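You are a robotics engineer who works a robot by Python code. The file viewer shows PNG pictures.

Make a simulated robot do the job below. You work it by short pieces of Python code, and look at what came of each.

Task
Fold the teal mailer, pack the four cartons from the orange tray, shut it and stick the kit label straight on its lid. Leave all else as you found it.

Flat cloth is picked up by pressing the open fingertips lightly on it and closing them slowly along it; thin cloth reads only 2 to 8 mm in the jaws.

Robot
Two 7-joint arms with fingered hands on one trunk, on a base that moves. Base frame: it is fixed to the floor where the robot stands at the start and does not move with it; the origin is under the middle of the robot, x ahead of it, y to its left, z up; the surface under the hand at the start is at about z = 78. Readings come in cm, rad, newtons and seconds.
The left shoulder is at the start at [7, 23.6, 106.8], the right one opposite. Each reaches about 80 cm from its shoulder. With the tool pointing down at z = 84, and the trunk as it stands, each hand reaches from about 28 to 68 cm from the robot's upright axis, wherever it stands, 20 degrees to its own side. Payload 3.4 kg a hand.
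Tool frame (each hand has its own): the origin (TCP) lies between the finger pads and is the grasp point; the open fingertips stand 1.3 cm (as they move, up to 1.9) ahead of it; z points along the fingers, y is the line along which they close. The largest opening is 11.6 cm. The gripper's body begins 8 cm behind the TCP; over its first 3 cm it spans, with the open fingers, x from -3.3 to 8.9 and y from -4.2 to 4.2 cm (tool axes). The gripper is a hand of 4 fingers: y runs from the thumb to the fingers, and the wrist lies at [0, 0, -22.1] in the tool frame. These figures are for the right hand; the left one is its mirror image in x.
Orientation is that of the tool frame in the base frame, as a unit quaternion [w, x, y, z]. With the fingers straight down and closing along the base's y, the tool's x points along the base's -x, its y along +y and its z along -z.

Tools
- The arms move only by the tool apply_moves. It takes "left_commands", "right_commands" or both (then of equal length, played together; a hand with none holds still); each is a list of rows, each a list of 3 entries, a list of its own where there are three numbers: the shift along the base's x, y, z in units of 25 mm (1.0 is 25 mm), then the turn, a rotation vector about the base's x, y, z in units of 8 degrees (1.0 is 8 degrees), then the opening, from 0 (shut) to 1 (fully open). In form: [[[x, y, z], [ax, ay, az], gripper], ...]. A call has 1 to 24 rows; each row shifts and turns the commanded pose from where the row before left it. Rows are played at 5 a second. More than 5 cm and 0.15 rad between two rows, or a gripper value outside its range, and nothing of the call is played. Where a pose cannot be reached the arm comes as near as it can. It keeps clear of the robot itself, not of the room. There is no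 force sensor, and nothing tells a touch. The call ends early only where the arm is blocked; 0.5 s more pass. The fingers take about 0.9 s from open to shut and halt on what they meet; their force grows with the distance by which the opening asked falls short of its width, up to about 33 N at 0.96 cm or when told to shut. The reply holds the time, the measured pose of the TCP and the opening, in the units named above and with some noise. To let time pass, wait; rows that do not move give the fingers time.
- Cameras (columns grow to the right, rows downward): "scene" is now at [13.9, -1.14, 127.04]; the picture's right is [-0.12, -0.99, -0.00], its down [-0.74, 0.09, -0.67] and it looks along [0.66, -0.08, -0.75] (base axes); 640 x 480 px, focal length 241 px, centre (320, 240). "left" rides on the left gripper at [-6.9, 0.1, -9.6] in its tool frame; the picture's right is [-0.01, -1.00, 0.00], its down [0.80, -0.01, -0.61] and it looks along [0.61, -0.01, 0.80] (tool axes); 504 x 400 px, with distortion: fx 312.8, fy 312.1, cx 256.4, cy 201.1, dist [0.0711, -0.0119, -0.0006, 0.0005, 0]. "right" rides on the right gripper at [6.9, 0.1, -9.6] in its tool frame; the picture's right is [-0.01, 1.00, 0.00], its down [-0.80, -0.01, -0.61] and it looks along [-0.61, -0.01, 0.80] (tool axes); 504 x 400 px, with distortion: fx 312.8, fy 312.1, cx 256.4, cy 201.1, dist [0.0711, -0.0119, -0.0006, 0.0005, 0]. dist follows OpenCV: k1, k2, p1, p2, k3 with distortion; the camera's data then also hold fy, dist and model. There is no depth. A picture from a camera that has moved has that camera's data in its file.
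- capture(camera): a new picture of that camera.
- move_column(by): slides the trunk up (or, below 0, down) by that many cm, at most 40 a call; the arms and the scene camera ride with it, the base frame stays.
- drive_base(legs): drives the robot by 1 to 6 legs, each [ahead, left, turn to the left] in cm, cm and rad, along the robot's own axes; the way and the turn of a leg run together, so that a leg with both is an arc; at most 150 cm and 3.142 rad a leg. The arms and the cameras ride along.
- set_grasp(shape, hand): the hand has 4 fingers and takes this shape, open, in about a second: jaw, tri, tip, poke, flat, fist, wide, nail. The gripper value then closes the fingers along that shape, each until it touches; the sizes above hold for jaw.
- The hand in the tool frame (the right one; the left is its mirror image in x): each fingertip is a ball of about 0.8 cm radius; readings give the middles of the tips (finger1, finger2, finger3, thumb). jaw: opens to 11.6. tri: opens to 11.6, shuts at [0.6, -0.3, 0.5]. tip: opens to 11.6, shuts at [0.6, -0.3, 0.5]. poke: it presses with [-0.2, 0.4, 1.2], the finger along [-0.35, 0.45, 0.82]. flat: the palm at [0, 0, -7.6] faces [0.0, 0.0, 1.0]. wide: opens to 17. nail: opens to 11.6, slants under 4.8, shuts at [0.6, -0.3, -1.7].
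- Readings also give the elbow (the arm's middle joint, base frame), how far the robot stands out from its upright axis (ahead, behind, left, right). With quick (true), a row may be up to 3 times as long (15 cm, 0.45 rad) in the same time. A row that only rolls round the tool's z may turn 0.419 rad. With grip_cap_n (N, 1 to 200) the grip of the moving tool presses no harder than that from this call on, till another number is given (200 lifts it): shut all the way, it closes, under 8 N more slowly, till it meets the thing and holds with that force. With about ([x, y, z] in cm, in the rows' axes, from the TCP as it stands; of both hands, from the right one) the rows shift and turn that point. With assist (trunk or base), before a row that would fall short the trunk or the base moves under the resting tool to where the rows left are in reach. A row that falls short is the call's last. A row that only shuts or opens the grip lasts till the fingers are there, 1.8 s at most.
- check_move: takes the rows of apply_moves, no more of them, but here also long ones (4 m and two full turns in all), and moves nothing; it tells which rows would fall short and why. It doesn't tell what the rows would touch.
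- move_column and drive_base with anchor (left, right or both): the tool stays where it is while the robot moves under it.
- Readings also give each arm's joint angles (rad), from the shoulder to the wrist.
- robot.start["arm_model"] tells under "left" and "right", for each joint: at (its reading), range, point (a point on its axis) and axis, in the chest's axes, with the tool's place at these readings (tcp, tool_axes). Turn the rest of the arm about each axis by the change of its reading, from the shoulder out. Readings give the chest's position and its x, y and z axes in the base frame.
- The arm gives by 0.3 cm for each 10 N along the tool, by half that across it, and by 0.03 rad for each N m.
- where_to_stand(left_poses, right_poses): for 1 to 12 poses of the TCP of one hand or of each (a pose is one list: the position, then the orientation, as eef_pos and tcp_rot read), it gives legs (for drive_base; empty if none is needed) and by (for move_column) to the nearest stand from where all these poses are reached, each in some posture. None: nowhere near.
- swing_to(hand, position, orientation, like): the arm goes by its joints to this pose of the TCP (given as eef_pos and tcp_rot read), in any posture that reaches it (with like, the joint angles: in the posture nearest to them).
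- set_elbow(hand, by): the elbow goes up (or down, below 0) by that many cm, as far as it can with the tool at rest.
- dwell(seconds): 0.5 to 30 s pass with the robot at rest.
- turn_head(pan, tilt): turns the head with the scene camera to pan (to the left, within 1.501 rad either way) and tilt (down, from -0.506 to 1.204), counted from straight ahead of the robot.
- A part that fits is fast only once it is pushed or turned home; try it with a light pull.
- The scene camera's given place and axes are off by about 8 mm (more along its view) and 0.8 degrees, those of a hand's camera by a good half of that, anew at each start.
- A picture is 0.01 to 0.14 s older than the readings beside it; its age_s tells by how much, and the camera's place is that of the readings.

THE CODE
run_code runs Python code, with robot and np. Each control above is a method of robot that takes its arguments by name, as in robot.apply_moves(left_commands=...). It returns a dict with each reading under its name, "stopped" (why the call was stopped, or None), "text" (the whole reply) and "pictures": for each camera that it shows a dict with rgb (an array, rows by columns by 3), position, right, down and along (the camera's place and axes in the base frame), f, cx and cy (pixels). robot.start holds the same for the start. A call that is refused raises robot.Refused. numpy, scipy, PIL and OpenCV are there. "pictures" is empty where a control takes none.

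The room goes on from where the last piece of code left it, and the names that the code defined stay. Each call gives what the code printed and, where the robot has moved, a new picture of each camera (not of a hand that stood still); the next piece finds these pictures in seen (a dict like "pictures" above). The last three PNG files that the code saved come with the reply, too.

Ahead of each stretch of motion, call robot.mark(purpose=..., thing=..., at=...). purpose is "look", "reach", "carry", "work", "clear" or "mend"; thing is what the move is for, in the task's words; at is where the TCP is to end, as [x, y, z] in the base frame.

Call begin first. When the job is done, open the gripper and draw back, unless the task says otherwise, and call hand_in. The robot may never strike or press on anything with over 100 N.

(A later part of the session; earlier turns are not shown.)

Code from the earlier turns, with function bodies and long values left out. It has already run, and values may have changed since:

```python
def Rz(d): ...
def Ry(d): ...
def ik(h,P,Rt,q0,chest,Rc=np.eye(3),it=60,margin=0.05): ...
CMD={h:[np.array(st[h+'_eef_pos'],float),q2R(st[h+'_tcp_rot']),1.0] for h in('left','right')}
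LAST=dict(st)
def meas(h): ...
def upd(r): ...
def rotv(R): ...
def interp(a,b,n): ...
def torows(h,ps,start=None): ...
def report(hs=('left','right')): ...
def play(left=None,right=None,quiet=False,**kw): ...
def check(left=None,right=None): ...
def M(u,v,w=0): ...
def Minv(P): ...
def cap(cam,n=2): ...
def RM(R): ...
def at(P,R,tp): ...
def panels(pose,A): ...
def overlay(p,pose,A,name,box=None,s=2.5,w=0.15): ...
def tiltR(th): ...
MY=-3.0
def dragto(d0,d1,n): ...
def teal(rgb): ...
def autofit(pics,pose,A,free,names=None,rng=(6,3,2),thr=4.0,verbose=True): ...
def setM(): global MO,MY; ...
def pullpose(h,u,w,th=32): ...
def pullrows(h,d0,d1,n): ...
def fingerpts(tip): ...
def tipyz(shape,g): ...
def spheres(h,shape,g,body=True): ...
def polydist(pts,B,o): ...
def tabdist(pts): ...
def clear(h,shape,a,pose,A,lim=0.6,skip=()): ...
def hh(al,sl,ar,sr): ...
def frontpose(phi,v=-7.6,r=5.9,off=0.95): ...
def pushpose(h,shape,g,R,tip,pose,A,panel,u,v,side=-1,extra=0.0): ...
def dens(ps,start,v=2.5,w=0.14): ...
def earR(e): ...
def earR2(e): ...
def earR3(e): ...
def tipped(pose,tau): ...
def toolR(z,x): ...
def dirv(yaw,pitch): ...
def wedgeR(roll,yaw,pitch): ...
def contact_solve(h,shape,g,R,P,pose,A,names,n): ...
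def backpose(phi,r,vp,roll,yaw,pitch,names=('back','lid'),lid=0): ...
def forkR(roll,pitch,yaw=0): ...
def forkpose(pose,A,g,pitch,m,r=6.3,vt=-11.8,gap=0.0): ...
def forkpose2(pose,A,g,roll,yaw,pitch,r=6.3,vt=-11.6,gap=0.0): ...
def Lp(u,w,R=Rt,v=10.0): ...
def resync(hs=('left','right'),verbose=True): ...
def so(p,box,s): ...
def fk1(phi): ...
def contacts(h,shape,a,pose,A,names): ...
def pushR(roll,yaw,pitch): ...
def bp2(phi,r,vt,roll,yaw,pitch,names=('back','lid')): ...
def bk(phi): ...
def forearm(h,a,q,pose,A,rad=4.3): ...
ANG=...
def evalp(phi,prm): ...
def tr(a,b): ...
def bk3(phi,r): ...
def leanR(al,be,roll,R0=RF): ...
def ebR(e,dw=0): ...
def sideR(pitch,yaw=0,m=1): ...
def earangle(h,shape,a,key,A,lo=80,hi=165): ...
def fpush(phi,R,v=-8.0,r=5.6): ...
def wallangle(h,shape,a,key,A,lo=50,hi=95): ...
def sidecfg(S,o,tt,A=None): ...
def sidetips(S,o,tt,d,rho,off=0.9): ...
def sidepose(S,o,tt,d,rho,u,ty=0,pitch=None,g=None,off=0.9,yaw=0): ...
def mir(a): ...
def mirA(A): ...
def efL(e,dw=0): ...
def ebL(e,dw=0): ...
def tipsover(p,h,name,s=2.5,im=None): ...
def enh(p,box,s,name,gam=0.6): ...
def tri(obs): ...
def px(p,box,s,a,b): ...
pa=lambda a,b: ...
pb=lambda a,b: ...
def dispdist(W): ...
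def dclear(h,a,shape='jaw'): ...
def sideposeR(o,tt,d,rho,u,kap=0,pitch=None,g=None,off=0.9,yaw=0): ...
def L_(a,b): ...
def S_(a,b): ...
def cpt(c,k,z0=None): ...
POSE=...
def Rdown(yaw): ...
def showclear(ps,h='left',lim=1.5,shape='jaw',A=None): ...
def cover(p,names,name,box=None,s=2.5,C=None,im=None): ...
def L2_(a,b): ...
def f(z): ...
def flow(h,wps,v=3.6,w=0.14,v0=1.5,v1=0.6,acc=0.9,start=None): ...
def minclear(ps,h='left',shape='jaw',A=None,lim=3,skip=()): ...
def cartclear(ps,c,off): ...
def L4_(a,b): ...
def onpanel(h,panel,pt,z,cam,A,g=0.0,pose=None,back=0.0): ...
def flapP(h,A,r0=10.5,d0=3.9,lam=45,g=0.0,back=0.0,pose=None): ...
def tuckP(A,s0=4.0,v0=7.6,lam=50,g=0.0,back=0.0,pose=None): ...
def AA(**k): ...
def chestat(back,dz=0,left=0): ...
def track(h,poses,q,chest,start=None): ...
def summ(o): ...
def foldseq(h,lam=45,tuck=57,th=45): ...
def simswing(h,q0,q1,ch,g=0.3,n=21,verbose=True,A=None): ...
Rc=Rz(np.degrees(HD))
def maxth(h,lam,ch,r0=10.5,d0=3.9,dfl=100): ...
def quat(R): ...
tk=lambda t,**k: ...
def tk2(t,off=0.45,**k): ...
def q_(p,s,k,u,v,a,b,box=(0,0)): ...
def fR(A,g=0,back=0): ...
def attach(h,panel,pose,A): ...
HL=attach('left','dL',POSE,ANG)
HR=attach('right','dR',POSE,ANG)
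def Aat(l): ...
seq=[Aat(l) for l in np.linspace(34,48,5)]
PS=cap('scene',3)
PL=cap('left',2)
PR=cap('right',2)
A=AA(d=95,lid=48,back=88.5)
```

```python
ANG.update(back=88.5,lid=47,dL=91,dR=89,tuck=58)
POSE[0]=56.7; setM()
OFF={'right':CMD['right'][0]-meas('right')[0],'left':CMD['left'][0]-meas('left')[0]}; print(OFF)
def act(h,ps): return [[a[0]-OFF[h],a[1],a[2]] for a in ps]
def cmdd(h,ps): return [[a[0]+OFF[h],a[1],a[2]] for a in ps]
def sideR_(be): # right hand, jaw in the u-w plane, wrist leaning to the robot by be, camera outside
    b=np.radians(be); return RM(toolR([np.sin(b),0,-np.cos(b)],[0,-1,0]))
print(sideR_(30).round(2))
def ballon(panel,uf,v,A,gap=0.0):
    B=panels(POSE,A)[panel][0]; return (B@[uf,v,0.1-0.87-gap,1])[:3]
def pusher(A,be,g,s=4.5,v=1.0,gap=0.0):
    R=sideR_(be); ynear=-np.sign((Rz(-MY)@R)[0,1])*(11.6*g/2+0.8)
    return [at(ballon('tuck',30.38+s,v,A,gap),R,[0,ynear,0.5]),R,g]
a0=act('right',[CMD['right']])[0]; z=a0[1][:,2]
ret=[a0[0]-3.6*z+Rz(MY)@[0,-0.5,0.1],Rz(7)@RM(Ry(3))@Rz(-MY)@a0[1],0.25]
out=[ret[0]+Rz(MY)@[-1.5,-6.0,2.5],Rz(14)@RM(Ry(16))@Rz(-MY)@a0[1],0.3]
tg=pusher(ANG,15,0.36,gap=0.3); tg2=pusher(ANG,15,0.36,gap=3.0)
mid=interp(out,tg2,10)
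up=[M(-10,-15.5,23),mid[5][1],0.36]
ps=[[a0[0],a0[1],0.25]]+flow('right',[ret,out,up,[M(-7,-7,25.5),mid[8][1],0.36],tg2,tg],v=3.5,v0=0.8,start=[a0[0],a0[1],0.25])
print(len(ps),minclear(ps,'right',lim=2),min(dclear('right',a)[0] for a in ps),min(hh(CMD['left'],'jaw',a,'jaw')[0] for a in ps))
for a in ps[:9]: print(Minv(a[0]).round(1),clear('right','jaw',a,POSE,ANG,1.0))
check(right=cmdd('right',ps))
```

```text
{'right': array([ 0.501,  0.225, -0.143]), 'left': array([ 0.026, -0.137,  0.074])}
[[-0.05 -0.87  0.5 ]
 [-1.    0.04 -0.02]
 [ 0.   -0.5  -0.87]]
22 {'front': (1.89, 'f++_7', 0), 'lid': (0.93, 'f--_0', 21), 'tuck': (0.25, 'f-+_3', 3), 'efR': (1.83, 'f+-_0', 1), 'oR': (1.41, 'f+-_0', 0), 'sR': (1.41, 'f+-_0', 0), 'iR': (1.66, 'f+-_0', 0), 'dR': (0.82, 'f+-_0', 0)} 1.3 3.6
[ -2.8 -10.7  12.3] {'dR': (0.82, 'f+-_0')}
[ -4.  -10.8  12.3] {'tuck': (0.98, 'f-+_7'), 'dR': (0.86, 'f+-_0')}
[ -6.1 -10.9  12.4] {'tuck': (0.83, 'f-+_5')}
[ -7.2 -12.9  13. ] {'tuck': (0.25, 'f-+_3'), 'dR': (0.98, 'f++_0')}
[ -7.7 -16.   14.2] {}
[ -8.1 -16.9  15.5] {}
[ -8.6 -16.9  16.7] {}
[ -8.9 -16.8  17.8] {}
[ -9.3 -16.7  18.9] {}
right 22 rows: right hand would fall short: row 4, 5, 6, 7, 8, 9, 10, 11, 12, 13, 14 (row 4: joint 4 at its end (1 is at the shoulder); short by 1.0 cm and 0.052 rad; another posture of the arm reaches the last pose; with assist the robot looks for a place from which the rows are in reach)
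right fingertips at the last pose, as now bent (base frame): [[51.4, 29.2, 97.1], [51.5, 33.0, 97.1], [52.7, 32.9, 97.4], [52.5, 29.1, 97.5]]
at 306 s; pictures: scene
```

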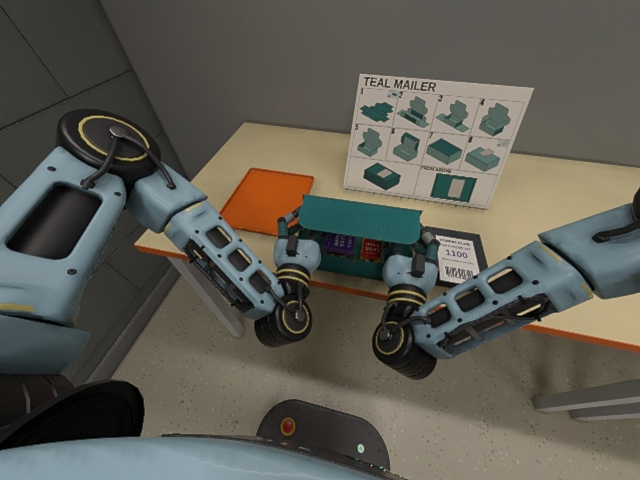

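```python
CH=np.array(LAST['chest position'])
def backP(v,lam,cam,w=6.0,g=0.0,gap=0.0,lean=0,A=None):
    l=np.radians(lam); R=RM(Ry(lean)@toolR([0,-np.sin(l),-np.cos(l)],[-cam,0,0]))   # cam=+1: camera far
    xs=cam*1.9   # tips on the wall side
    return [at(ballon('back',7.72+w,v,A or ANG,gap),R,[xs,0,0.4]),R,g]
qL=np.array(LAST['left_joint angles'])
for cam in(1,-1):
  for v,lam in[(0,55),(3,55),(3,45),(6,60)]:
    a=backP(v,lam,cam); o=track('left',[a]*4,np.array([1.6,0.6,-1.5,0.9,2.2,-1.5,1.9 if cam>0 else -1.2]),CH)
    print(cam,v,lam,summ(o[-1:]),clear('left','jaw',a,POSE,ANG,1.5))
for A,be in[(AA(lid=47,tuck=58),15),(AA(lid=62,tuck=88),30),(AA(lid=64,tuck=102),42),(AA(lid=70,tuck=103),46)]:
    a=pusher(A,be,0.36,v=3); print(A['lid'],A['tuck'],Minv(a[0]).round(1),clear('right','jaw',a,POSE,A,1.5),hh(backP(3,55,1),'jaw',a,'jaw'),summ(track('right',[a]*4,np.array([1.9,0.5,-1.8,1.8,1.3,-1.2,-1.2]),CH)[-1:]))
```

```text
1 0 55 err 0.0 margins [1.64 0.81 1.15 0.87 0.57 0.91 1.21] qend [ 1.32  0.41 -1.42  0.9   2.29 -1.1   1.8 ] {'back': (-0.26, 'f++_8'), 'lid': (-0.2, 'f++_8'), 'ebL': (1.47, 'palm'), 'oL': (1.45, 'palm'), 'sL': (1.19, 'palm'), 'iL': (1.19, 'palm'), 'dL': (0.72, 'palm')}
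1 3 55 err 0.0 margins [1.65 0.88 1.15 0.89 0.55 0.87 1.24] qend [ 1.32  0.48 -1.41  0.92  2.31 -1.14  1.76] {'back': (-0.26, 'f++_8'), 'lid': (-0.2, 'f++_8'), 'ebL': (0.2, 'f++_9'), 'oL': (0.23, 'palm'), 'sL': (0.36, 'f++_9'), 'iL': (0.36, 'f++_9'), 'dL': (-0.08, 'f++_9')}
1 3 45 err 0.0 margins [1.55 0.85 1.07 0.91 0.67 0.86 1.1 ] qend [ 1.41  0.45 -1.5   0.95  2.19 -1.15  1.9 ] {'back': (-0.26, 'f++_7'), 'lid': (-0.26, 'f++_7'), 'ebL': (1.17, 'f++_8'), 'oL': (1.39, 'f++_9'), 'sL': (1.02, 'f++_8'), 'iL': (1.02, 'f++_8'), 'dL': (0.48, 'f++_8')}
1 6 60 err 0.0 margins [1.7  0.93 1.2  0.85 0.47 0.82 1.35] qend [ 1.27  0.53 -1.36  0.88  2.39 -1.19  1.65] {'back': (-0.19, 'f++_5'), 'lid': (-0.11, 'f+-_1'), 'ebL': (-0.16, 'f++_6'), 'oL': (-0.12, 'f++_6'), 'sL': (1.11, 'f++_8'), 'iL': (0.41, 'f++_5')}
-1 0 55 err 0.0 margins [1.64 0.81 1.15 0.87 0.57 0.91 1.66] qend [ 1.32  0.41 -1.42  0.9   2.29 -1.1  -1.34] {'back': (-0.26, 'f--_8'), 'lid': (-1.38, 'cam'), 'ebL': (1.47, 'palm'), 'oL': (1.45, 'palm'), 'sL': (1.19, 'palm'), 'iL': (1.19, 'palm'), 'dL': (0.13, 'cam')}
-1 3 55 err 0.0 margins [1.65 0.88 1.16 0.88 0.56 0.87 1.62] qend [ 1.32  0.47 -1.41  0.92  2.31 -1.14 -1.38] {'back': (-0.26, 'f--_8'), 'lid': (-1.21, 'cam'), 'ebL': (0.2, 'f--_9'), 'oL': (0.23, 'palm'), 'sL': (0.36, 'f--_9'), 'iL': (0.36, 'f--_9'), 'dL': (-1.21, 'cam')}
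-1 3 45 err 0.0 margins [1.55 0.85 1.07 0.91 0.68 0.86 1.77] qend [ 1.41  0.45 -1.5   0.95  2.19 -1.15 -1.24] {'back': (-0.26, 'f--_7'), 'lid': (-1.12, 'cam'), 'ebL': (1.17, 'f--_8'), 'oL': (1.39, 'f--_9'), 'sL': (1.02, 'f--_8'), 'iL': (1.02, 'f--_8'), 'dL': (-1.12, 'cam')}
-1 6 60 err 0.0 margins [1.7  0.93 1.21 0.85 0.48 0.81 1.51] qend [ 1.27  0.53 -1.36  0.88  2.39 -1.19 -1.49] {'back': (-0.19, 'f--_5'), 'lid': (-0.11, 'f-+_1'), 'ebL': (-0.16, 'f--_6'), 'oL': (-0.12, 'f--_6'), 'sL': (1.11, 'f--_8'), 'iL': (0.41, 'f--_5')}
47 58 [-4.7  3.  19.3] {'lid': (0.72, 'f+-_0'), 'tuck': (-0.04, 'f++_0')} (10.5, 'palm', 'f--_0') err 0.0 margins [0.95 0.56 0.9  0.94 1.11 0.51 1.24] qend [ 2.01  0.16 -1.66  1.57  1.75 -1.5  -1.76]
62 88 [-6.   3.  13.6] {'lid': (-0.4, 'f+-_0'), 'tuck': (-0.04, 'f++_0')} (10.2, 'box', 'f--_0') err 0.0 margins [0.99 0.58 0.79 0.62 1.47 0.62 1.58] qend [ 1.98  0.17 -1.77  1.89  1.39 -1.38 -1.42]
64 102 [-5.6  3.  12.9] {'lid': (-0.08, 'f+-_0'), 'tuck': (-0.04, 'f-+_0')} (10.1, 'box', 'f--_0') err 0.0 margins [0.96 0.53 0.71 0.51 1.7  0.61 1.79] qend [ 2.01  0.13 -1.86  2.01  1.16 -1.4  -1.21]
70 103 [-5.9  3.  11.4] {'front': (0.55, 'f-+_0'), 'lid': (-0.15, 'f--_0'), 'tuck': (-0.04, 'f++_0')} (10.2, 'box', 'f--_0') err 0.0 margins [0.97 0.5  0.65 0.47 1.81 0.59 1.9 ] qend [ 2.    0.09 -1.91  2.04  1.05 -1.41 -1.1 ]
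at 306 s; pictures: none, as the robot has not moved
```

```python
def fwdR(h,be,roll,yaw=0):
    "hand leaning be from vertical (90 = level, pointing away); roll 0 camera below/near, 90 camera outside, 180 camera above/far; yaw toward the middle"
    s=1 if h=='left' else -1; b=np.radians(be); r=np.radians(roll); z=np.array([np.sin(b),0,-np.cos(b)]); dn=np.array([-np.cos(b),0,-np.sin(b)])
    cam=dn*np.cos(r)+np.array([0,s,0])*np.sin(r); Y=Rz(-s*yaw); return RM(Y@toolR(z,cam*(-s)))
print(np.degrees(rotv(a0[1]@fwdR('right',90,0,-6).T)).round(1))
VP=0.5
tg=pusher(ANG,17,0.36,gap=0.3,v=VP); tg2=pusher(ANG,17,0.36,gap=2.5,v=VP)
ret=[a0[0]-3.5*z+Rz(MY)@[0,-0.3,-0.1],a0[1],0.25]
wps=[ret,[M(-6.6,-14,12.1),fwdR('right',90,0,-6),0.22],[M(-5.8,-17.8,12.6),fwdR('right',89,0,-4),0.2],[M(-1.8,-18.4,17),fwdR('right',80,12,0),0.2],[M(0.5,-17,23),fwdR('right',58,45,4),0.28],[M(-2,-9,25),fwdR('right',35,78,3),0.36],tg2,tg]
ps=[[a0[0],a0[1],0.25]]+flow('right',wps,v=3.5,v0=0.8,start=[a0[0],a0[1],0.25])
print(len(ps),minclear(ps,'right',lim=2),min(dclear('right',a) for a in ps),min(hh(CMD['left'],'jaw',a,'jaw')[0] for a in ps))
for a in ps[:14]: print(Minv(a[0]).round(1),clear('right','jaw',a,POSE,ANG,1.0),dclear('right',a))
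check(right=cmdd('right',ps))
```

```text
[ 4.6 -1.   1.5]
23 {'front': (1.51, 'f++_3', 3), 'lid': (1.07, 'f--_0', 22), 'tuck': (0.26, 'f++_0', 22), 'efR': (1.77, 'f+-_0', 1), 'oR': (1.31, 'f+-_0', 2), 'sR': (1.31, 'f+-_0', 2), 'iR': (1.33, 'f++_0', 3), 'dR': (0.16, 'f++_0', 3)} (1.2, 'f+-_5') 4.0
[ -2.8 -10.7  12.3] {'dR': (0.82, 'f+-_0')} (1.3, 'f+-_5')
[ -4.  -10.7  12.3] {'dR': (0.78, 'f+-_0')} (1.2, 'f+-_5')
[ -6.1 -10.7  12.2] {} (1.3, 'f+-_4')
[ -6.6 -13.3  12.1] {'dR': (0.16, 'f++_0')} (1.4, 'f+-_3')
[ -6.2 -16.6  12.3] {} (1.7, 'f+-_4')
[ -4.8 -18.2  13.6] {} (2.9, 'f++_2')
[ -2.5 -18.4  16.1] {} (3.2, 'cam')
[ -1.4 -18.4  17.8] {} (4.5, 'cam')
[ -0.7 -18.2  19.3] {} (6.5, 'cam')
[ -0.1 -18.   20.6] {} (8.6, 'cam')
[  0.2 -17.7  21.7] {} (10.3, 'f++_0')
[  0.5 -17.3  22.5] {} (11.1, 'f++_0')
[  0.5 -16.8  23.2] {} (11.7, 'f++_0')
[  0.2 -15.9  23.8] {} (12.4, 'f++_0')
right 23 rows: right hand would fall short: row 4, 5 (row 4: joint 3, 6 at its end (1 is at the shoulder); short by 1.0 cm and 0.017 rad; another posture of the arm reaches the last pose; with assist the robot looks for a place from which the rows are in reach)
right fingertips at the last pose, as now bent (base frame): [[51.4, 28.7, 97.2], [51.5, 32.5, 97.2], [52.7, 32.5, 97.5], [52.5, 28.7, 97.6]]
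at 306 s; pictures: scene
```

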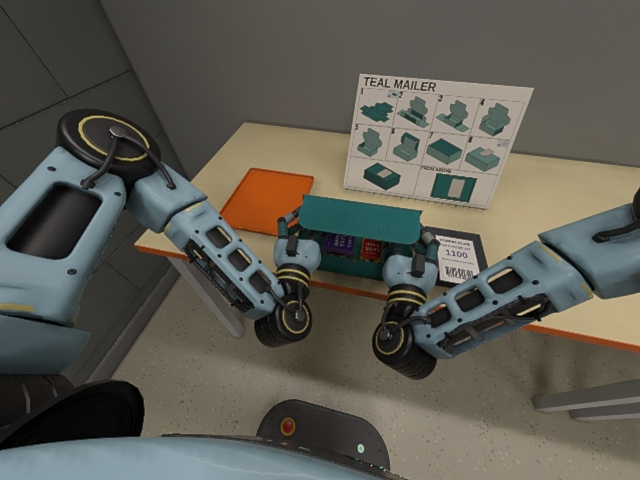

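```python
def chk(h,ps):
    return robot.check_move(**{h+'_commands':torows(h,cmdd(h,ps))})['text'].split('\n')[0][:170]
for be,y1,y2,y3 in[(89,-3,2,5),(86,-3,1,3),(86,0,4,6),(92,0,5,8),(84,-4,-1,0)]:
    wps=[[a0[0]-3.7*z+Rz(MY)@[0,-0.3,-0.2],fwdR('right',(90+be)/2,0,y1),0.25],[M(-7.0,-13.8,11.9),fwdR('right',be,0,y2),0.22],[M(-6.3,-17.6,12.3),fwdR('right',be,0,y3),0.2],[M(-1.8,-18.6,17),fwdR('right',80,12,y3),0.2],[M(0.5,-17,23),fwdR('right',58,45,4),0.28],[M(-2,-9,25),fwdR('right',35,78,3),0.36],tg2,tg]
    ps=[[a0[0],a0[1],0.25]]+flow('right',wps,v=3.5,v0=0.8,start=[a0[0],a0[1],0.25])
    mc=minclear(ps[:12],'right',lim=1.2); print((be,y1,y2,y3),len(ps),mc,min(dclear('right',a)[0] for a in ps),'\n   ',chk('right',ps[:24]))
```

```text
(89, -3, 2, 5) 23 {'tuck': (1.15, 'f-+_8', 0), 'dR': (0.81, 'f+-_0', 1), 'sR': (1.2, 'f++_0', 3), 'iR': (1.2, 'f++_0', 3)} 1.3 
    right hand would fall short: row 6, 7, 8, 9, 10, 11, 12, 13, 14, 15, 16, 17, 18, 19 (row 6: joint 3, 4 at its end (1 is at the shoulder); short by 2.7 cm and 0.087 rad; a
(86, -3, 1, 3) 23 {'tuck': (1.14, 'f-+_7', 1), 'dR': (0.81, 'f+-_0', 1), 'sR': (1.17, 'f++_0', 3), 'iR': (1.17, 'f++_0', 3)} 1.3 
    right hand would fall short: row 5, 6, 7, 8, 9, 10, 11, 12, 13, 14, 15, 16, 17, 18 (row 5: joint 3, 4 at its end (1 is at the shoulder); short by 1.6 cm and 0.017 rad; an
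(86, 0, 4, 6) 23 {'tuck': (1.14, 'f-+_7', 1), 'dR': (0.81, 'f+-_0', 1)} 1.3 
    right hand would fall short: row 5, 6, 7, 8, 9, 10, 11, 12, 13, 14, 15, 16, 17, 18 (row 5: joint 3, 4 at its end (1 is at the shoulder); short by 2.3 cm and 0.035 rad; an
(92, 0, 5, 8) 23 {'tuck': (1.15, 'f-+_8', 0), 'dR': (0.81, 'f+-_0', 1)} 1.2 
    right hand would fall short: row 4, 5 (row 4: joint 3, 6 at its end (1 is at the shoulder); short by 2.4 cm and 0.087 rad; another posture of the arm reaches the last pos
(84, -4, -1, 0) 23 {'tuck': (1.12, 'f-+_7', 1), 'dR': (0.81, 'f+-_0', 1), 'sR': (1.14, 'f++_0', 3), 'iR': (1.14, 'f++_0', 3)} 1.3 
    right hand would fall short: row 5, 6, 8, 9, 10 (row 5: joint 3, 4 at its end (1 is at the shoulder); short by 1.9 cm and 0.017 rad; another posture of the arm reaches th
at 306 s; pictures: scene
```

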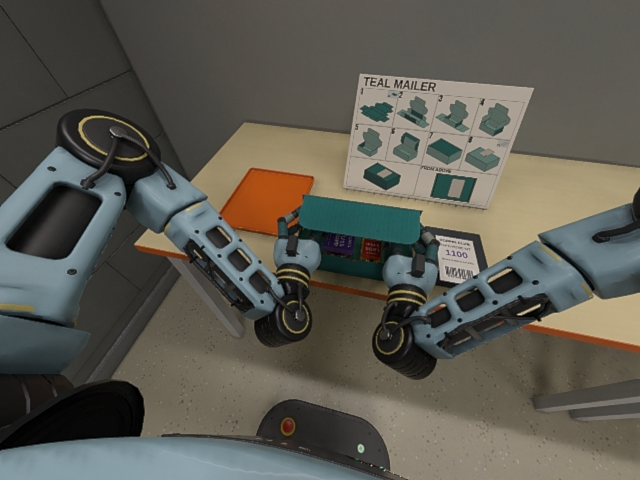

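```python
wps=[[a0[0]-3.8*z+Rz(MY)@[0,-0.3,-0.2],fwdR('right',89,0,-4),0.25],[M(-7.1,-13.8,11.9),fwdR('right',88,0,-1),0.22],[M(-6.3,-17.6,12.3),fwdR('right',87,0,1),0.2],[M(-2.5,-18.6,17),fwdR('right',78,12,2),0.2],[M(-0.5,-17,23),fwdR('right',56,45,4),0.28],[M(-2.5,-9,25),fwdR('right',34,78,3),0.36],tg2,tg]
ps=[[a0[0],a0[1],0.25]]+flow('right',wps,v=3.5,v0=0.8,start=[a0[0],a0[1],0.25])
for back in(3,4,5,6):
    ch=CH+Rc@[-back,0,0]
    o=track('right',ps,np.array(LAST['right_joint angles']),ch); print(back,summ(o))
    for v,lam,lean in[(0.5,45,6),(3,45,6),(0.5,30,6)]:
        a=backP(v,lam,1,lean=lean); o=track('left',[a]*4,np.array([1.4,0.5,-1.5,0.9,2.2,-1.2,1.9]),ch); print('    ',v,lam,summ(o[-1:]),clear('left','jaw',a,POSE,ANG,1.0))
```

```text
3 err 0.7 margins [0.2  0.49 0.05 0.05 0.68 0.05 1.02] qend [ 2.4   0.09 -2.13  1.56  2.17 -1.14 -1.98]
     0.5 45 err 1.3 margins [1.52 0.37 1.05 0.08 0.56 0.56 1.32] qend [ 1.45 -0.03 -1.52  0.11  2.3  -1.45  1.68] {'back': (-0.21, 'f++_5'), 'lid': (-0.07, 'f++_7')}
     3 45 err 0.8 margins [1.53 0.53 1.07 0.3  0.59 0.6  1.27] qend [ 1.44  0.13 -1.5   0.33  2.27 -1.41  1.73] {'back': (-0.21, 'f++_5'), 'lid': (-0.07, 'f++_7'), 'dL': (0.66, 'f++_8')}
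     0.5 30 err 2.6 margins [1.45 0.3  0.87 0.09 0.63 0.53 1.2 ] qend [ 1.52 -0.1  -1.7   0.12  2.24 -1.48  1.81] {'back': (-0.1, 'f++_5'), 'lid': (-0.09, 'f++_5')}
4 err 0.0 margins [0.22 0.48 0.05 0.06 0.68 0.09 0.99] qend [ 2.38  0.08 -2.13  1.52  2.17 -1.14 -2.  ]
     0.5 45 err 2.7 margins [1.52 0.37 1.04 0.07 0.54 0.56 1.32] qend [ 1.45 -0.04 -1.53  0.1   2.32 -1.45  1.68] {'back': (-0.21, 'f++_5'), 'lid': (-0.07, 'f++_7')}
     3 45 err 2.4 margins [1.52 0.41 1.03 0.07 0.53 0.53 1.35] qend [ 1.45  0.01 -1.54  0.1   2.33 -1.48  1.65] {'back': (-0.21, 'f++_5'), 'lid': (-0.07, 'f++_7'), 'dL': (0.66, 'f++_8')}
     0.5 30 err 3.6 margins [1.45 0.29 0.9  0.07 0.66 0.52 1.2 ] qend [ 1.52 -0.11 -1.66  0.1   2.21 -1.49  1.8 ] {'back': (-0.1, 'f++_5'), 'lid': (-0.09, 'f++_5')}
5 err 0.0 margins [0.25 0.47 0.05 0.09 0.68 0.12 0.97] qend [ 2.36  0.06 -2.14  1.47  2.17 -1.15 -2.03]
     0.5 45 err 3.8 margins [1.52 0.37 1.05 0.07 0.55 0.56 1.32] qend [ 1.45 -0.03 -1.52  0.1   2.31 -1.45  1.68] {'back': (-0.21, 'f++_5'), 'lid': (-0.07, 'f++_7')}
     3 45 err 3.5 margins [1.52 0.41 1.04 0.07 0.53 0.53 1.35] qend [ 1.45  0.01 -1.53  0.1   2.33 -1.48  1.65] {'back': (-0.21, 'f++_5'), 'lid': (-0.07, 'f++_7'), 'dL': (0.66, 'f++_8')}
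     0.5 30 err 4.7 margins [1.45 0.29 0.91 0.07 0.66 0.52 1.21] qend [ 1.52 -0.11 -1.66  0.1   2.21 -1.48  1.8 ] {'back': (-0.1, 'f++_5'), 'lid': (-0.09, 'f++_5')}
6 err 0.0 margins [0.27 0.45 0.05 0.12 0.68 0.16 0.94] qend [ 2.34  0.05 -2.14  1.43  2.17 -1.16 -2.06]
     0.5 45 err 4.8 margins [1.52 0.37 1.05 0.07 0.55 0.56 1.32] qend [ 1.45 -0.03 -1.51  0.1   2.31 -1.45  1.68] {'back': (-0.21, 'f++_5'), 'lid': (-0.07, 'f++_7')}
     3 45 err 4.6 margins [1.52 0.41 1.04 0.07 0.53 0.53 1.35] qend [ 1.45  0.01 -1.52  0.1   2.33 -1.48  1.65] {'back': (-0.21, 'f++_5'), 'lid': (-0.07, 'f++_7'), 'dL': (0.66, 'f++_8')}
     0.5 30 err 5.8 margins [1.45 0.3  0.91 0.07 0.65 0.52 1.21] qend [ 1.52 -0.11 -1.65  0.1   2.21 -1.48  1.79] {'back': (-0.1, 'f++_5'), 'lid': (-0.09, 'f++_5')}
at 306 s; pictures: none, as the robot has not moved
```

```python
wps=[[a0[0]-3.8*z+Rz(MY)@[0,-0.3,-0.2],fwdR('right',88,0,-3),0.25],[M(-7.1,-13.8,11.9),fwdR('right',86,0,1),0.22],[M(-6.3,-17.6,12.3),fwdR('right',85,0,3),0.2],[M(-1.5,-18.6,17),fwdR('right',74,15,6),0.2],[M(1.5,-17,22),fwdR('right',50,45,8),0.28],[M(-1.5,-9,25),fwdR('right',28,78,3),0.36],tg2,tg]
ps=[[a0[0],a0[1],0.25]]+flow('right',wps,v=3.5,v0=0.8,start=[a0[0],a0[1],0.25])
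print(minclear(ps[:14],'right',lim=1.2),min(dclear('right',a) for a in ps))
for back,dz in[(0,5),(0,8),(0,12),(2,5),(2,8),(-2,14)]:
    ch=CH+Rc@[-back,0,dz]
    o=track('right',ps,np.array(LAST['right_joint angles']),ch); print(back,dz,summ(o),[round(x[1],1) for x in o[:14]])
    for v,lam,lean in[(2,45,3),(2,35,3)]:
        a=backP(v,lam,1,lean=lean); o=track('left',[a]*4,np.array([1.4,0.5,-1.5,0.9,2.2,-1.2,1.9]),ch); print('    ',v,lam,summ(o[-1:]))
```

```text
{'tuck': (1.14, 'f-+_7', 1), 'dR': (0.8, 'f+-_0', 1)} (1.3, 'f+-_5')
0 5 err 2.5 margins [0.32 0.49 0.05 0.05 0.77 0.05 1.19] qend [ 2.38  0.09 -2.15  1.74  2.07 -1.02 -1.81] [np.float64(0.8), np.float64(1.5), np.float64(2.5), np.float64(0.0), np.float64(0.0), np.float64(0.1), np.float64(0.9), np.float64(0.9), np.float64(0.6), np.float64(0.0), np.float64(0.0), np.float64(0.0), np.float64(0.0), np.float64(0.0)]
     2 45 err 0.0 margins [1.64 0.74 1.06 0.73 0.66 0.84 1.18] qend [ 1.33  0.33 -1.5   0.76  2.21 -1.17  1.82]
     2 35 err 0.0 margins [1.56 0.68 0.97 0.73 0.76 0.81 1.06] qend [ 1.41  0.28 -1.59  0.76  2.11 -1.2   1.94]
0 8 err 0.0 margins [0.38 0.47 0.05 0.07 0.84 0.05 1.24] qend [ 2.33  0.07 -2.18  1.76  2.   -0.97 -1.75] [np.float64(0.0), np.float64(0.0), np.float64(0.0), np.float64(0.0), np.float64(0.0), np.float64(0.0), np.float64(0.0), np.float64(0.0), np.float64(0.0), np.float64(0.0), np.float64(0.0), np.float64(0.0), np.float64(0.0), np.float64(0.0)]
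     2 45 err 0.0 margins [1.69 0.69 1.07 0.63 0.65 0.85 1.26] qend [ 1.28  0.28 -1.5   0.67  2.21 -1.16  1.74]
     2 35 err 0.0 margins [1.61 0.64 0.97 0.65 0.76 0.83 1.12] qend [ 1.36  0.24 -1.59  0.69  2.11 -1.17  1.88]
0 12 err 0.0 margins [0.46 0.44 0.05 0.14 0.92 0.05 1.32] qend [ 2.26  0.04 -2.22  1.78  1.91 -0.9  -1.68] [np.float64(0.0), np.float64(0.0), np.float64(0.0), np.float64(0.0), np.float64(0.0), np.float64(0.0), np.float64(0.0), np.float64(0.0), np.float64(0.0), np.float64(0.0), np.float64(0.0), np.float64(0.0), np.float64(0.0), np.float64(0.0)]
     2 45 err 0.0 margins [1.75 0.57 1.08 0.41 0.63 0.83 1.4 ] qend [ 1.22  0.17 -1.49  0.44  2.23 -1.18  1.61]
     2 35 err 0.0 margins [1.68 0.55 0.98 0.48 0.74 0.84 1.23] qend [ 1.29  0.15 -1.59  0.51  2.12 -1.16  1.77]
2 5 err 0.9 margins [0.35 0.48 0.05 0.08 0.77 0.05 1.13] qend [ 2.34  0.08 -2.16  1.66  2.07 -1.04 -1.86] [np.float64(0.0), np.float64(0.0), np.float64(0.9), np.float64(0.0), np.float64(0.0), np.float64(0.0), np.float64(0.0), np.float64(0.0), np.float64(0.0), np.float64(0.0), np.float64(0.0), np.float64(0.0), np.float64(0.0), np.float64(0.0)]
     2 45 err 0.0 margins [1.62 0.55 1.09 0.38 0.63 0.73 1.32] qend [ 1.35  0.15 -1.48  0.41  2.23 -1.28  1.68]
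     2 35 err 0.0 margins [1.56 0.5  1.   0.37 0.73 0.71 1.21] qend [ 1.41  0.1  -1.57  0.41  2.13 -1.3   1.79]
2 8 err 0.0 margins [0.41 0.46 0.05 0.14 0.83 0.05 1.18] qend [ 2.3   0.06 -2.19  1.68  2.01 -0.98 -1.81] [np.float64(0.0), np.float64(0.0), np.float64(0.0), np.float64(0.0), np.float64(0.0), np.float64(0.0), np.float64(0.0), np.float64(0.0), np.float64(0.0), np.float64(0.0), np.float64(0.0), np.float64(0.0), np.float64(0.0), np.float64(0.0)]
     2 45 err 0.4 margins [1.66 0.47 1.08 0.22 0.61 0.72 1.42] qend [ 1.3   0.07 -1.49  0.25  2.25 -1.29  1.58]
     2 35 err 0.2 margins [1.61 0.39 0.99 0.16 0.7  0.7  1.33] qend [ 1.36 -0.01 -1.58  0.2   2.16 -1.3   1.68]
-2 14 err 0.0 margins [0.48 0.43 0.05 0.11 1.   0.05 1.43] qend [ 2.24  0.02 -2.23  1.85  1.84 -0.87 -1.57] [np.float64(0.0), np.float64(0.0), np.float64(0.0), np.float64(0.0), np.float64(0.0), np.float64(0.0), np.float64(0.0), np.float64(0.0), np.float64(0.0), np.float64(0.0), np.float64(0.0), np.float64(0.0), np.float64(0.0), np.float64(0.0)]
     2 45 err 0.0 margins [1.8  0.69 1.06 0.64 0.65 0.93 1.33] qend [ 1.17  0.29 -1.51  0.67  2.21 -1.08  1.67]
     2 35 err 0.0 margins [1.71 0.66 0.95 0.69 0.77 0.94 1.16] qend [ 1.25  0.26 -1.61  0.73  2.09 -1.07  1.84]
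at 306 s; pictures: none, as the robot has not moved
```

```python
for h in('left','right'):
    q=np.array(LAST[h+'_joint angles']); P,R=meas(h); out=[]
    for dz in(2,4,6,8,10): q,ep,er,_=ik(h,P,R,q,CH+[0,0,dz],Rc,it=150,margin=0.02); out.append(round(ep+20*er,2))
    print(h,out,q.round(2))
robot.mark(purpose='reach',thing='tuck flap of the teal mailer',at=tg[0].tolist())
r=upd(robot.move_column(by=10,anchor='both')); print(r['stopped'],LAST['t'],LAST['chest position']); report(); resync(); report()
CH=np.array(LAST['chest position'])
PS=cap('scene',3); PL=cap('left',2); PR=cap('right',2); A=AA(d=95)
overlay(PS,POSE,A,'a.png',(240,160,500,400),4); overlay(PL,POSE,A,'b.png',None,2); overlay(PR,POSE,A,'c.png',None,2)
```

```text
left [np.float64(0.0), np.float64(0.0), np.float64(0.0), np.float64(0.0), np.float64(0.0)] [ 1.39  0.39 -2.39  2.05 -0.35 -1.98  0.82]
right [np.float64(0.0), np.float64(0.0), np.float64(0.0), np.float64(0.0), np.float64(0.0)] [ 1.52  0.17 -2.51  2.01 -0.14 -1.98  0.96]
None 307.8 [6.61, 31.5, 116.52]
left pos [54.46 40.6  90.25] err [-0.02  0.14 -0.1 ] rot err deg [ 0.3 -0.  -0. ] w 1.03 q [1.445, 0.333, -2.449, 2.059, -0.279, -2.007, 0.895] elb [41.66, 59.8, 111.01]
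right pos [53.42 19.28 90.3 ] err [-0.49 -0.18  0.11] rot err deg [-0.5 -0.1  0.1] w 0.0 q [1.578, 0.075, -2.56, 2.007, -0.03, -1.995, 1.052] elb [38.74, 4.91, 114.29]
resync left [-0.02  0.   -0.08] spread 0.08
resync right [-0.45 -0.24  0.19] spread 0.08
left pos [54.46 40.6  90.25] err [ 0.    0.13 -0.02] rot err deg [ 0.3 -0.  -0. ] w 1.03 q [1.445, 0.333, -2.449, 2.059, -0.279, -2.007, 0.895] elb [41.66, 59.8, 111.01]
right pos [53.42 19.28 90.3 ] err [-0.04  0.06 -0.08] rot err deg [-0.5 -0.1  0.1] w 0.0 q [1.578, 0.075, -2.56, 2.007, -0.03, -1.995, 1.052] elb [38.74, 4.91, 114.29]
at 308 s; pictures: scene, a.png, b.png, c.png
```

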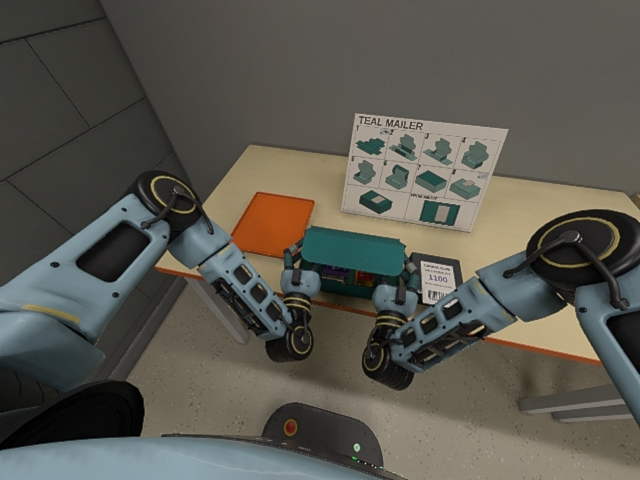

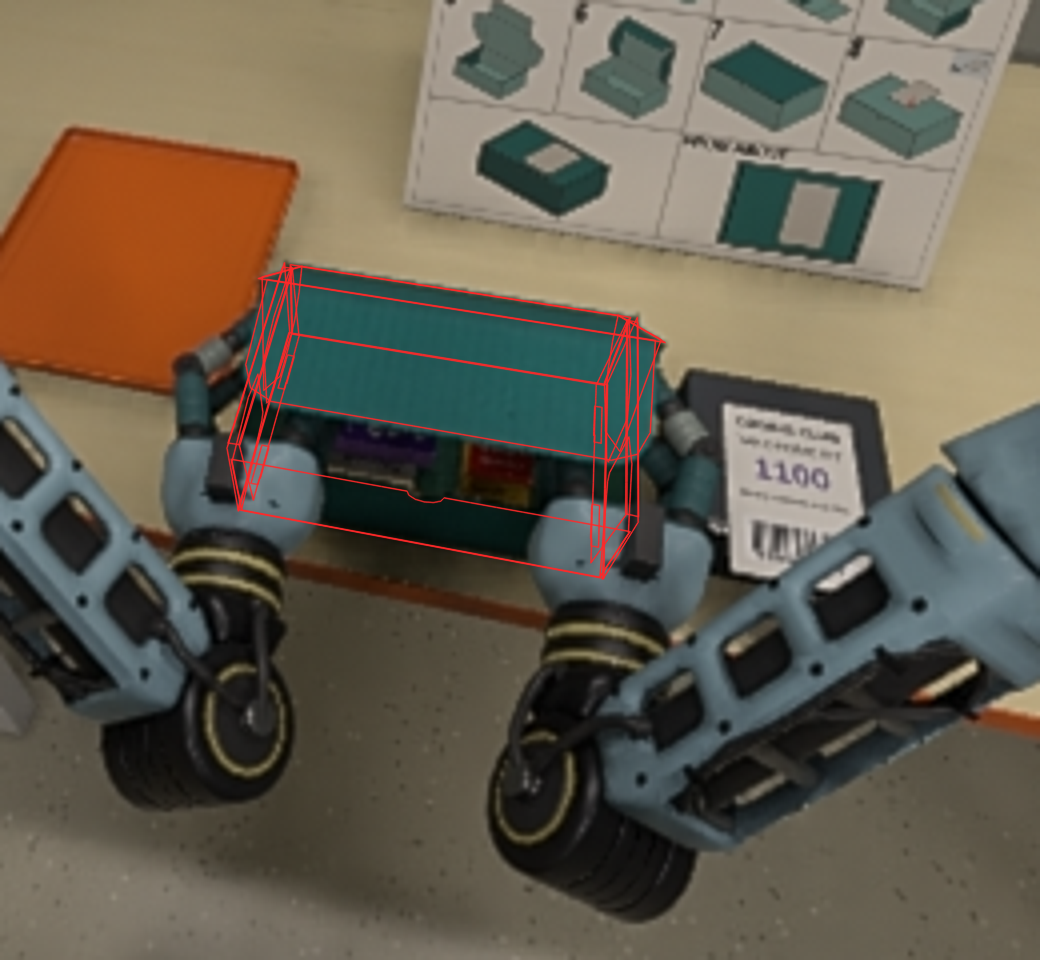

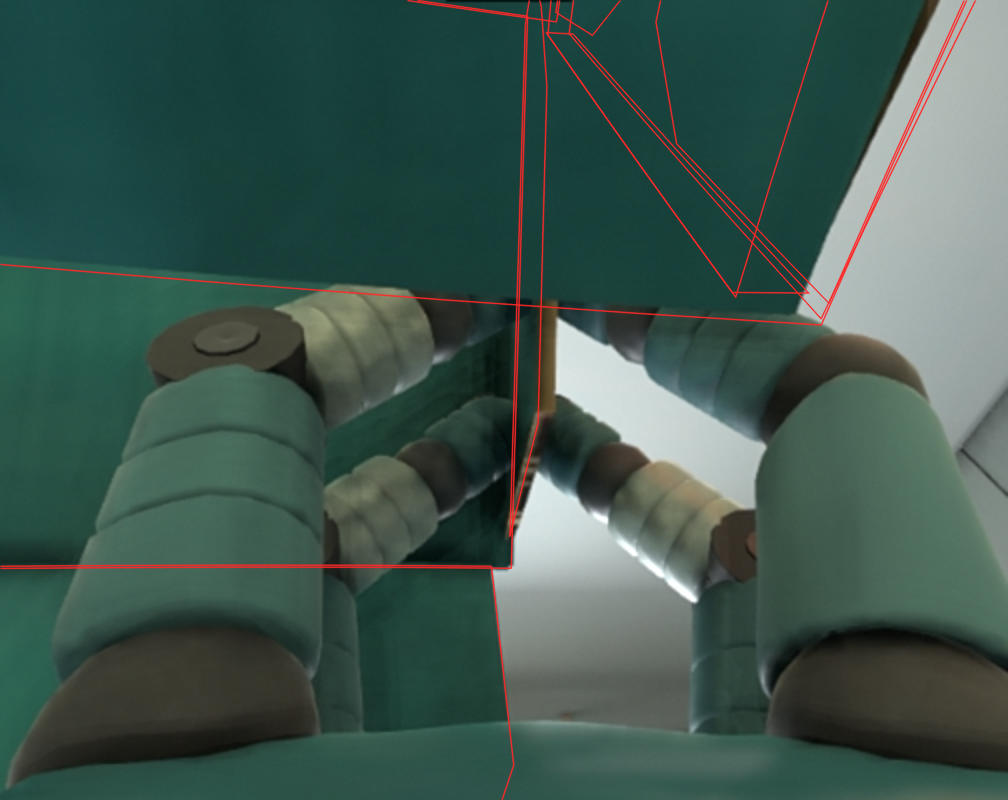

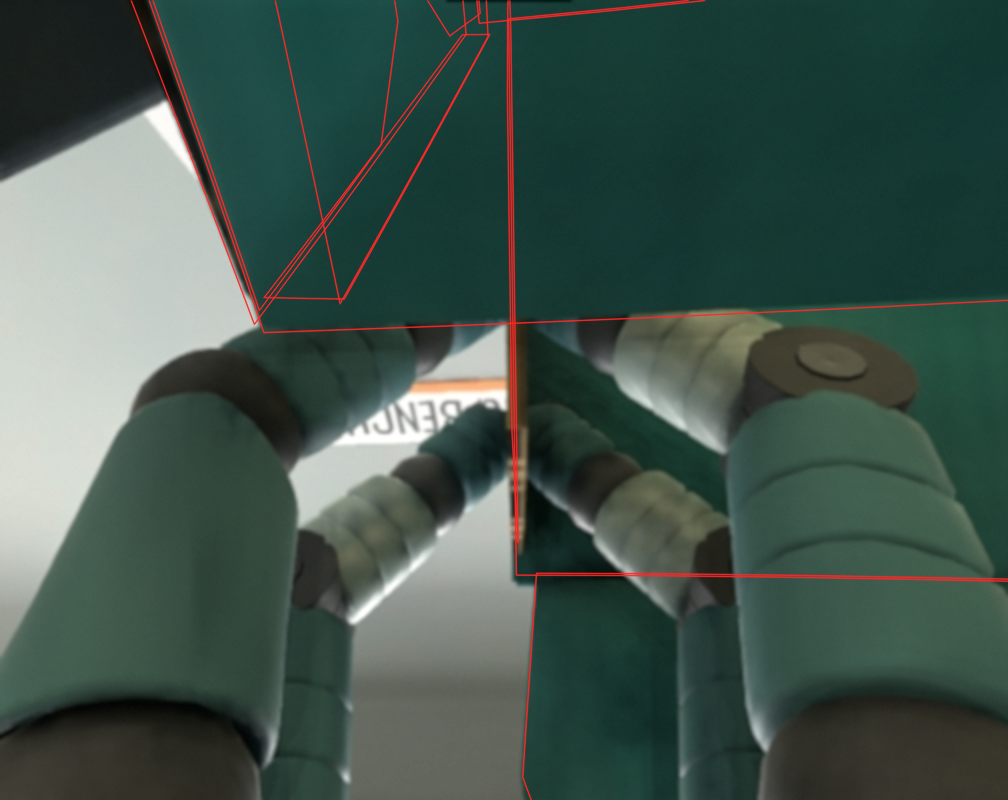

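```python
OFF={'left':np.zeros(3),'right':np.zeros(3)}
VP=2.0
a0=list(CMD['right']); z=a0[1][:,2]
tg=pusher(ANG,17,0.36,gap=0.3,v=VP); tg2=pusher(ANG,17,0.36,gap=2.5,v=VP)
for be,y1,y2,y3 in[(86,-3,1,3),(85,0,4,6),(83,0,4,6),(84,2,7,9)]:
    wps=[[a0[0]-3.8*z+Rz(MY)@[0,-0.3,-0.2],fwdR('right',be+1,0,y1),0.25],[M(-7.1,-13.8,11.9),fwdR('right',be,0,y2),0.22],[M(-6.3,-17.6,12.3),fwdR('right',be-1,0,y3),0.2],[M(-2.5,-18.6,17),fwdR('right',73,15,y3+2),0.2],[M(0,-16.5,22.5),fwdR('right',50,45,8),0.28],[M(-2.5,-8,24.5),fwdR('right',28,78,3),0.36],tg2,tg]
    ps=[[a0[0],a0[1],0.25]]+flow('right',wps,v=3.5,v0=0.8,start=[a0[0],a0[1],0.25])
    mc=minclear(ps[:-2],'right',lim=1.2); t=chk('right',ps[:24]); print((be,y1,y2,y3),len(ps),mc,min(dclear('right',a)[0] for a in ps),min(hh(CMD['left'],'jaw',a,'jaw')[0] for a in ps),'\n   ',t)
    if 'every' in t: break
```

```text
(86, -3, 1, 3) 23 {'tuck': (1.07, 'f-+_7', 1), 'dR': (0.82, 'f+-_0', 1)} 1.3 3.0 
    every row is in reach
at 308 s; pictures: scene
```

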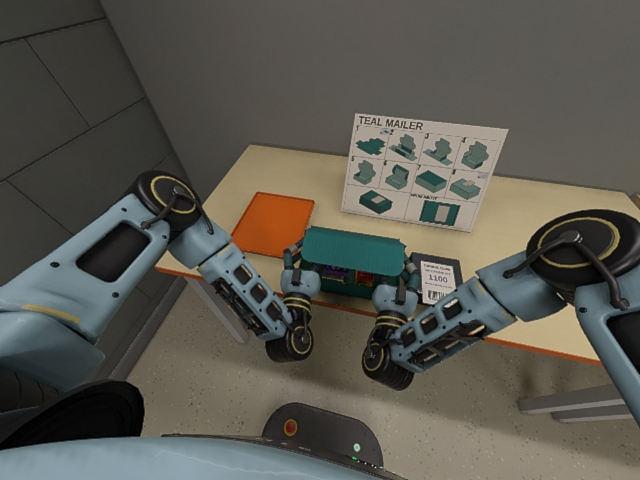

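```python
robot.mark(purpose='clear',thing='right dust flap of the teal mailer',at=wps[2][0].tolist())
play(right=[[a0[0],a0[1],0.12],[a0[0],a0[1],0.25]])
PS=cap('scene',3); PR=cap('right',2); PL=cap('left',2)
overlay(PR,POSE,ANG,'c.png',None,2); overlay(PS,POSE,ANG,'a.png',(240,160,500,400),4)
```

```text
t 309.2
right pos [53.44 19.21 90.33] err [-0.02 -0.01 -0.05] rot err deg [-0.1 -0.1  0.4] w 3.0 q [1.578, 0.079, -2.559, 2.011, -0.03, -1.995, 1.054] elb [38.83, 4.86, 114.32]
at 309 s; pictures: scene, right, c.png, a.png
```

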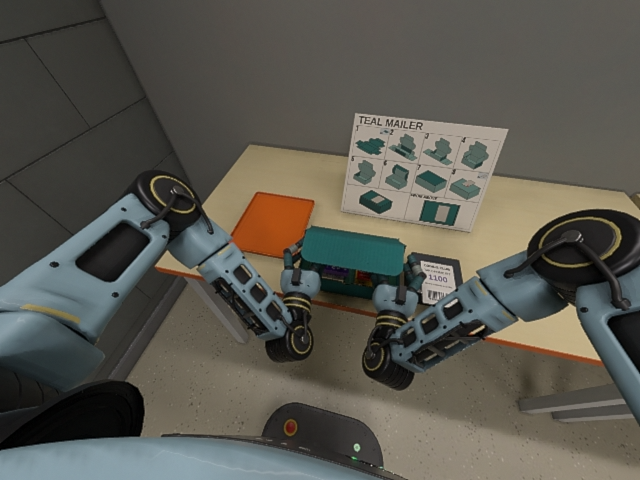

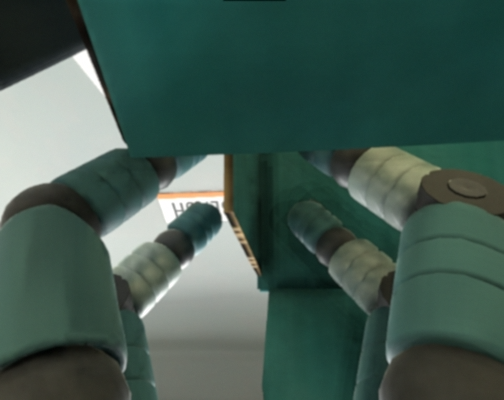

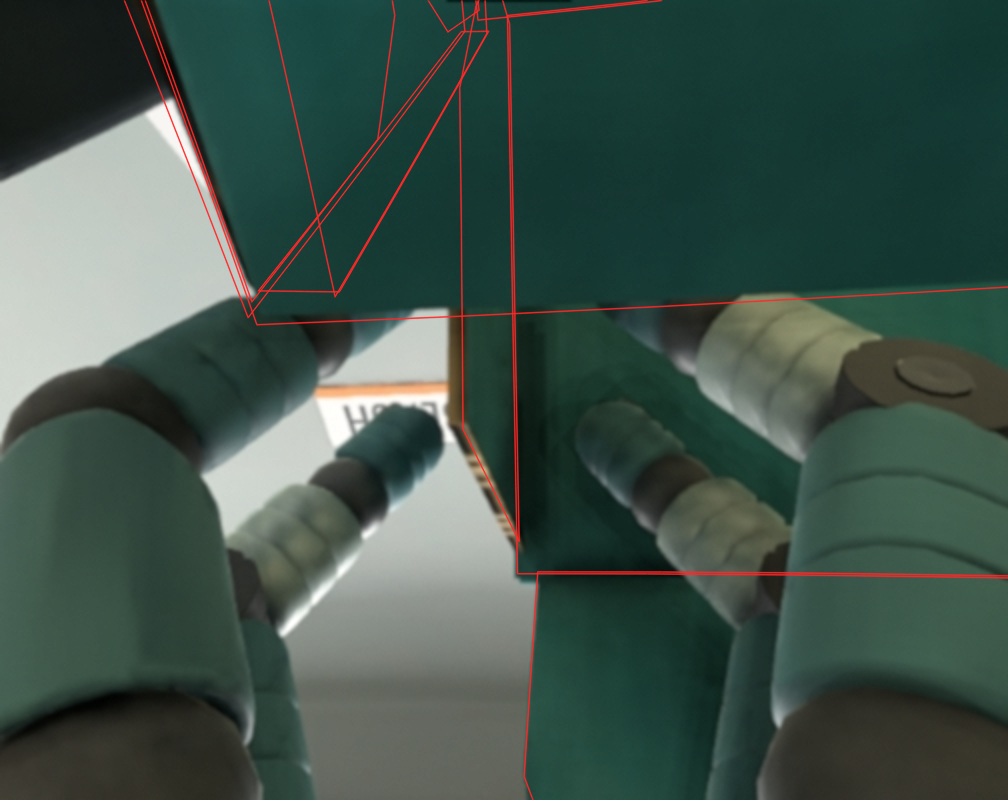

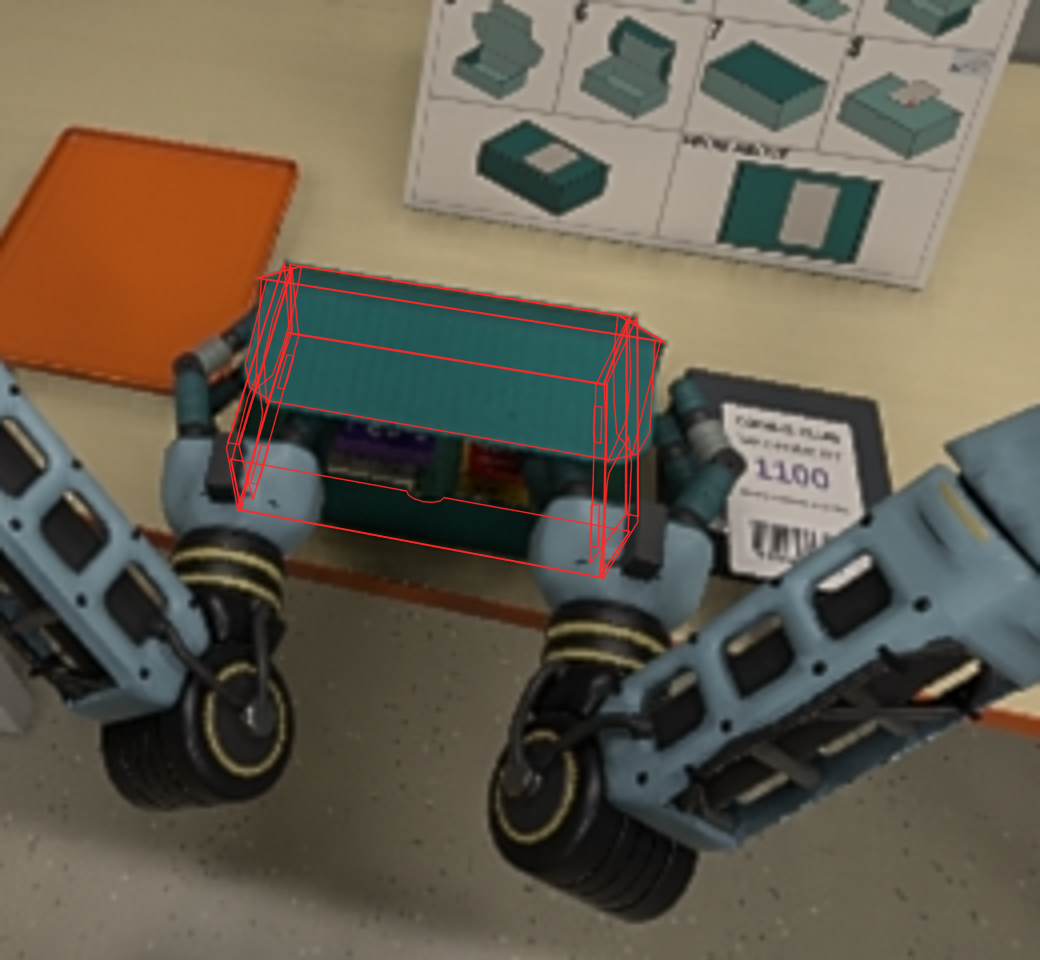

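```python
ps=flow('right',wps[:-1],v=3.5,v0=0.8,v1=1.0); print(len(ps),chk('right',ps),minclear(ps,'right',lim=1.2))
robot.mark(purpose='reach',thing='tuck flap of the teal mailer',at=tg[0].tolist())
play(right=ps)
PS=cap('scene',3); PR=cap('right',2); PL=cap('left',2)
overlay(PR,POSE,ANG,'c.png',None,2); overlay(PS,POSE,ANG,'a.png',(240,160,500,400),4)
```

```text
21 every row is in reach {'tuck': (1.07, 'f-+_7', 0), 'dR': (0.82, 'f+-_0', 0)}
t 314.1
right pos [51.28 32.15 99.9 ] err [-0.19  0.11  0.05] rot err deg [-0.  -0.   0.1] w 4.08 q [2.058, 0.148, -1.901, 1.738, 1.714, -1.237, -1.635] elb [36.09, 4.09, 128.88]
at 314 s; pictures: scene, right, c.png, a.png
```

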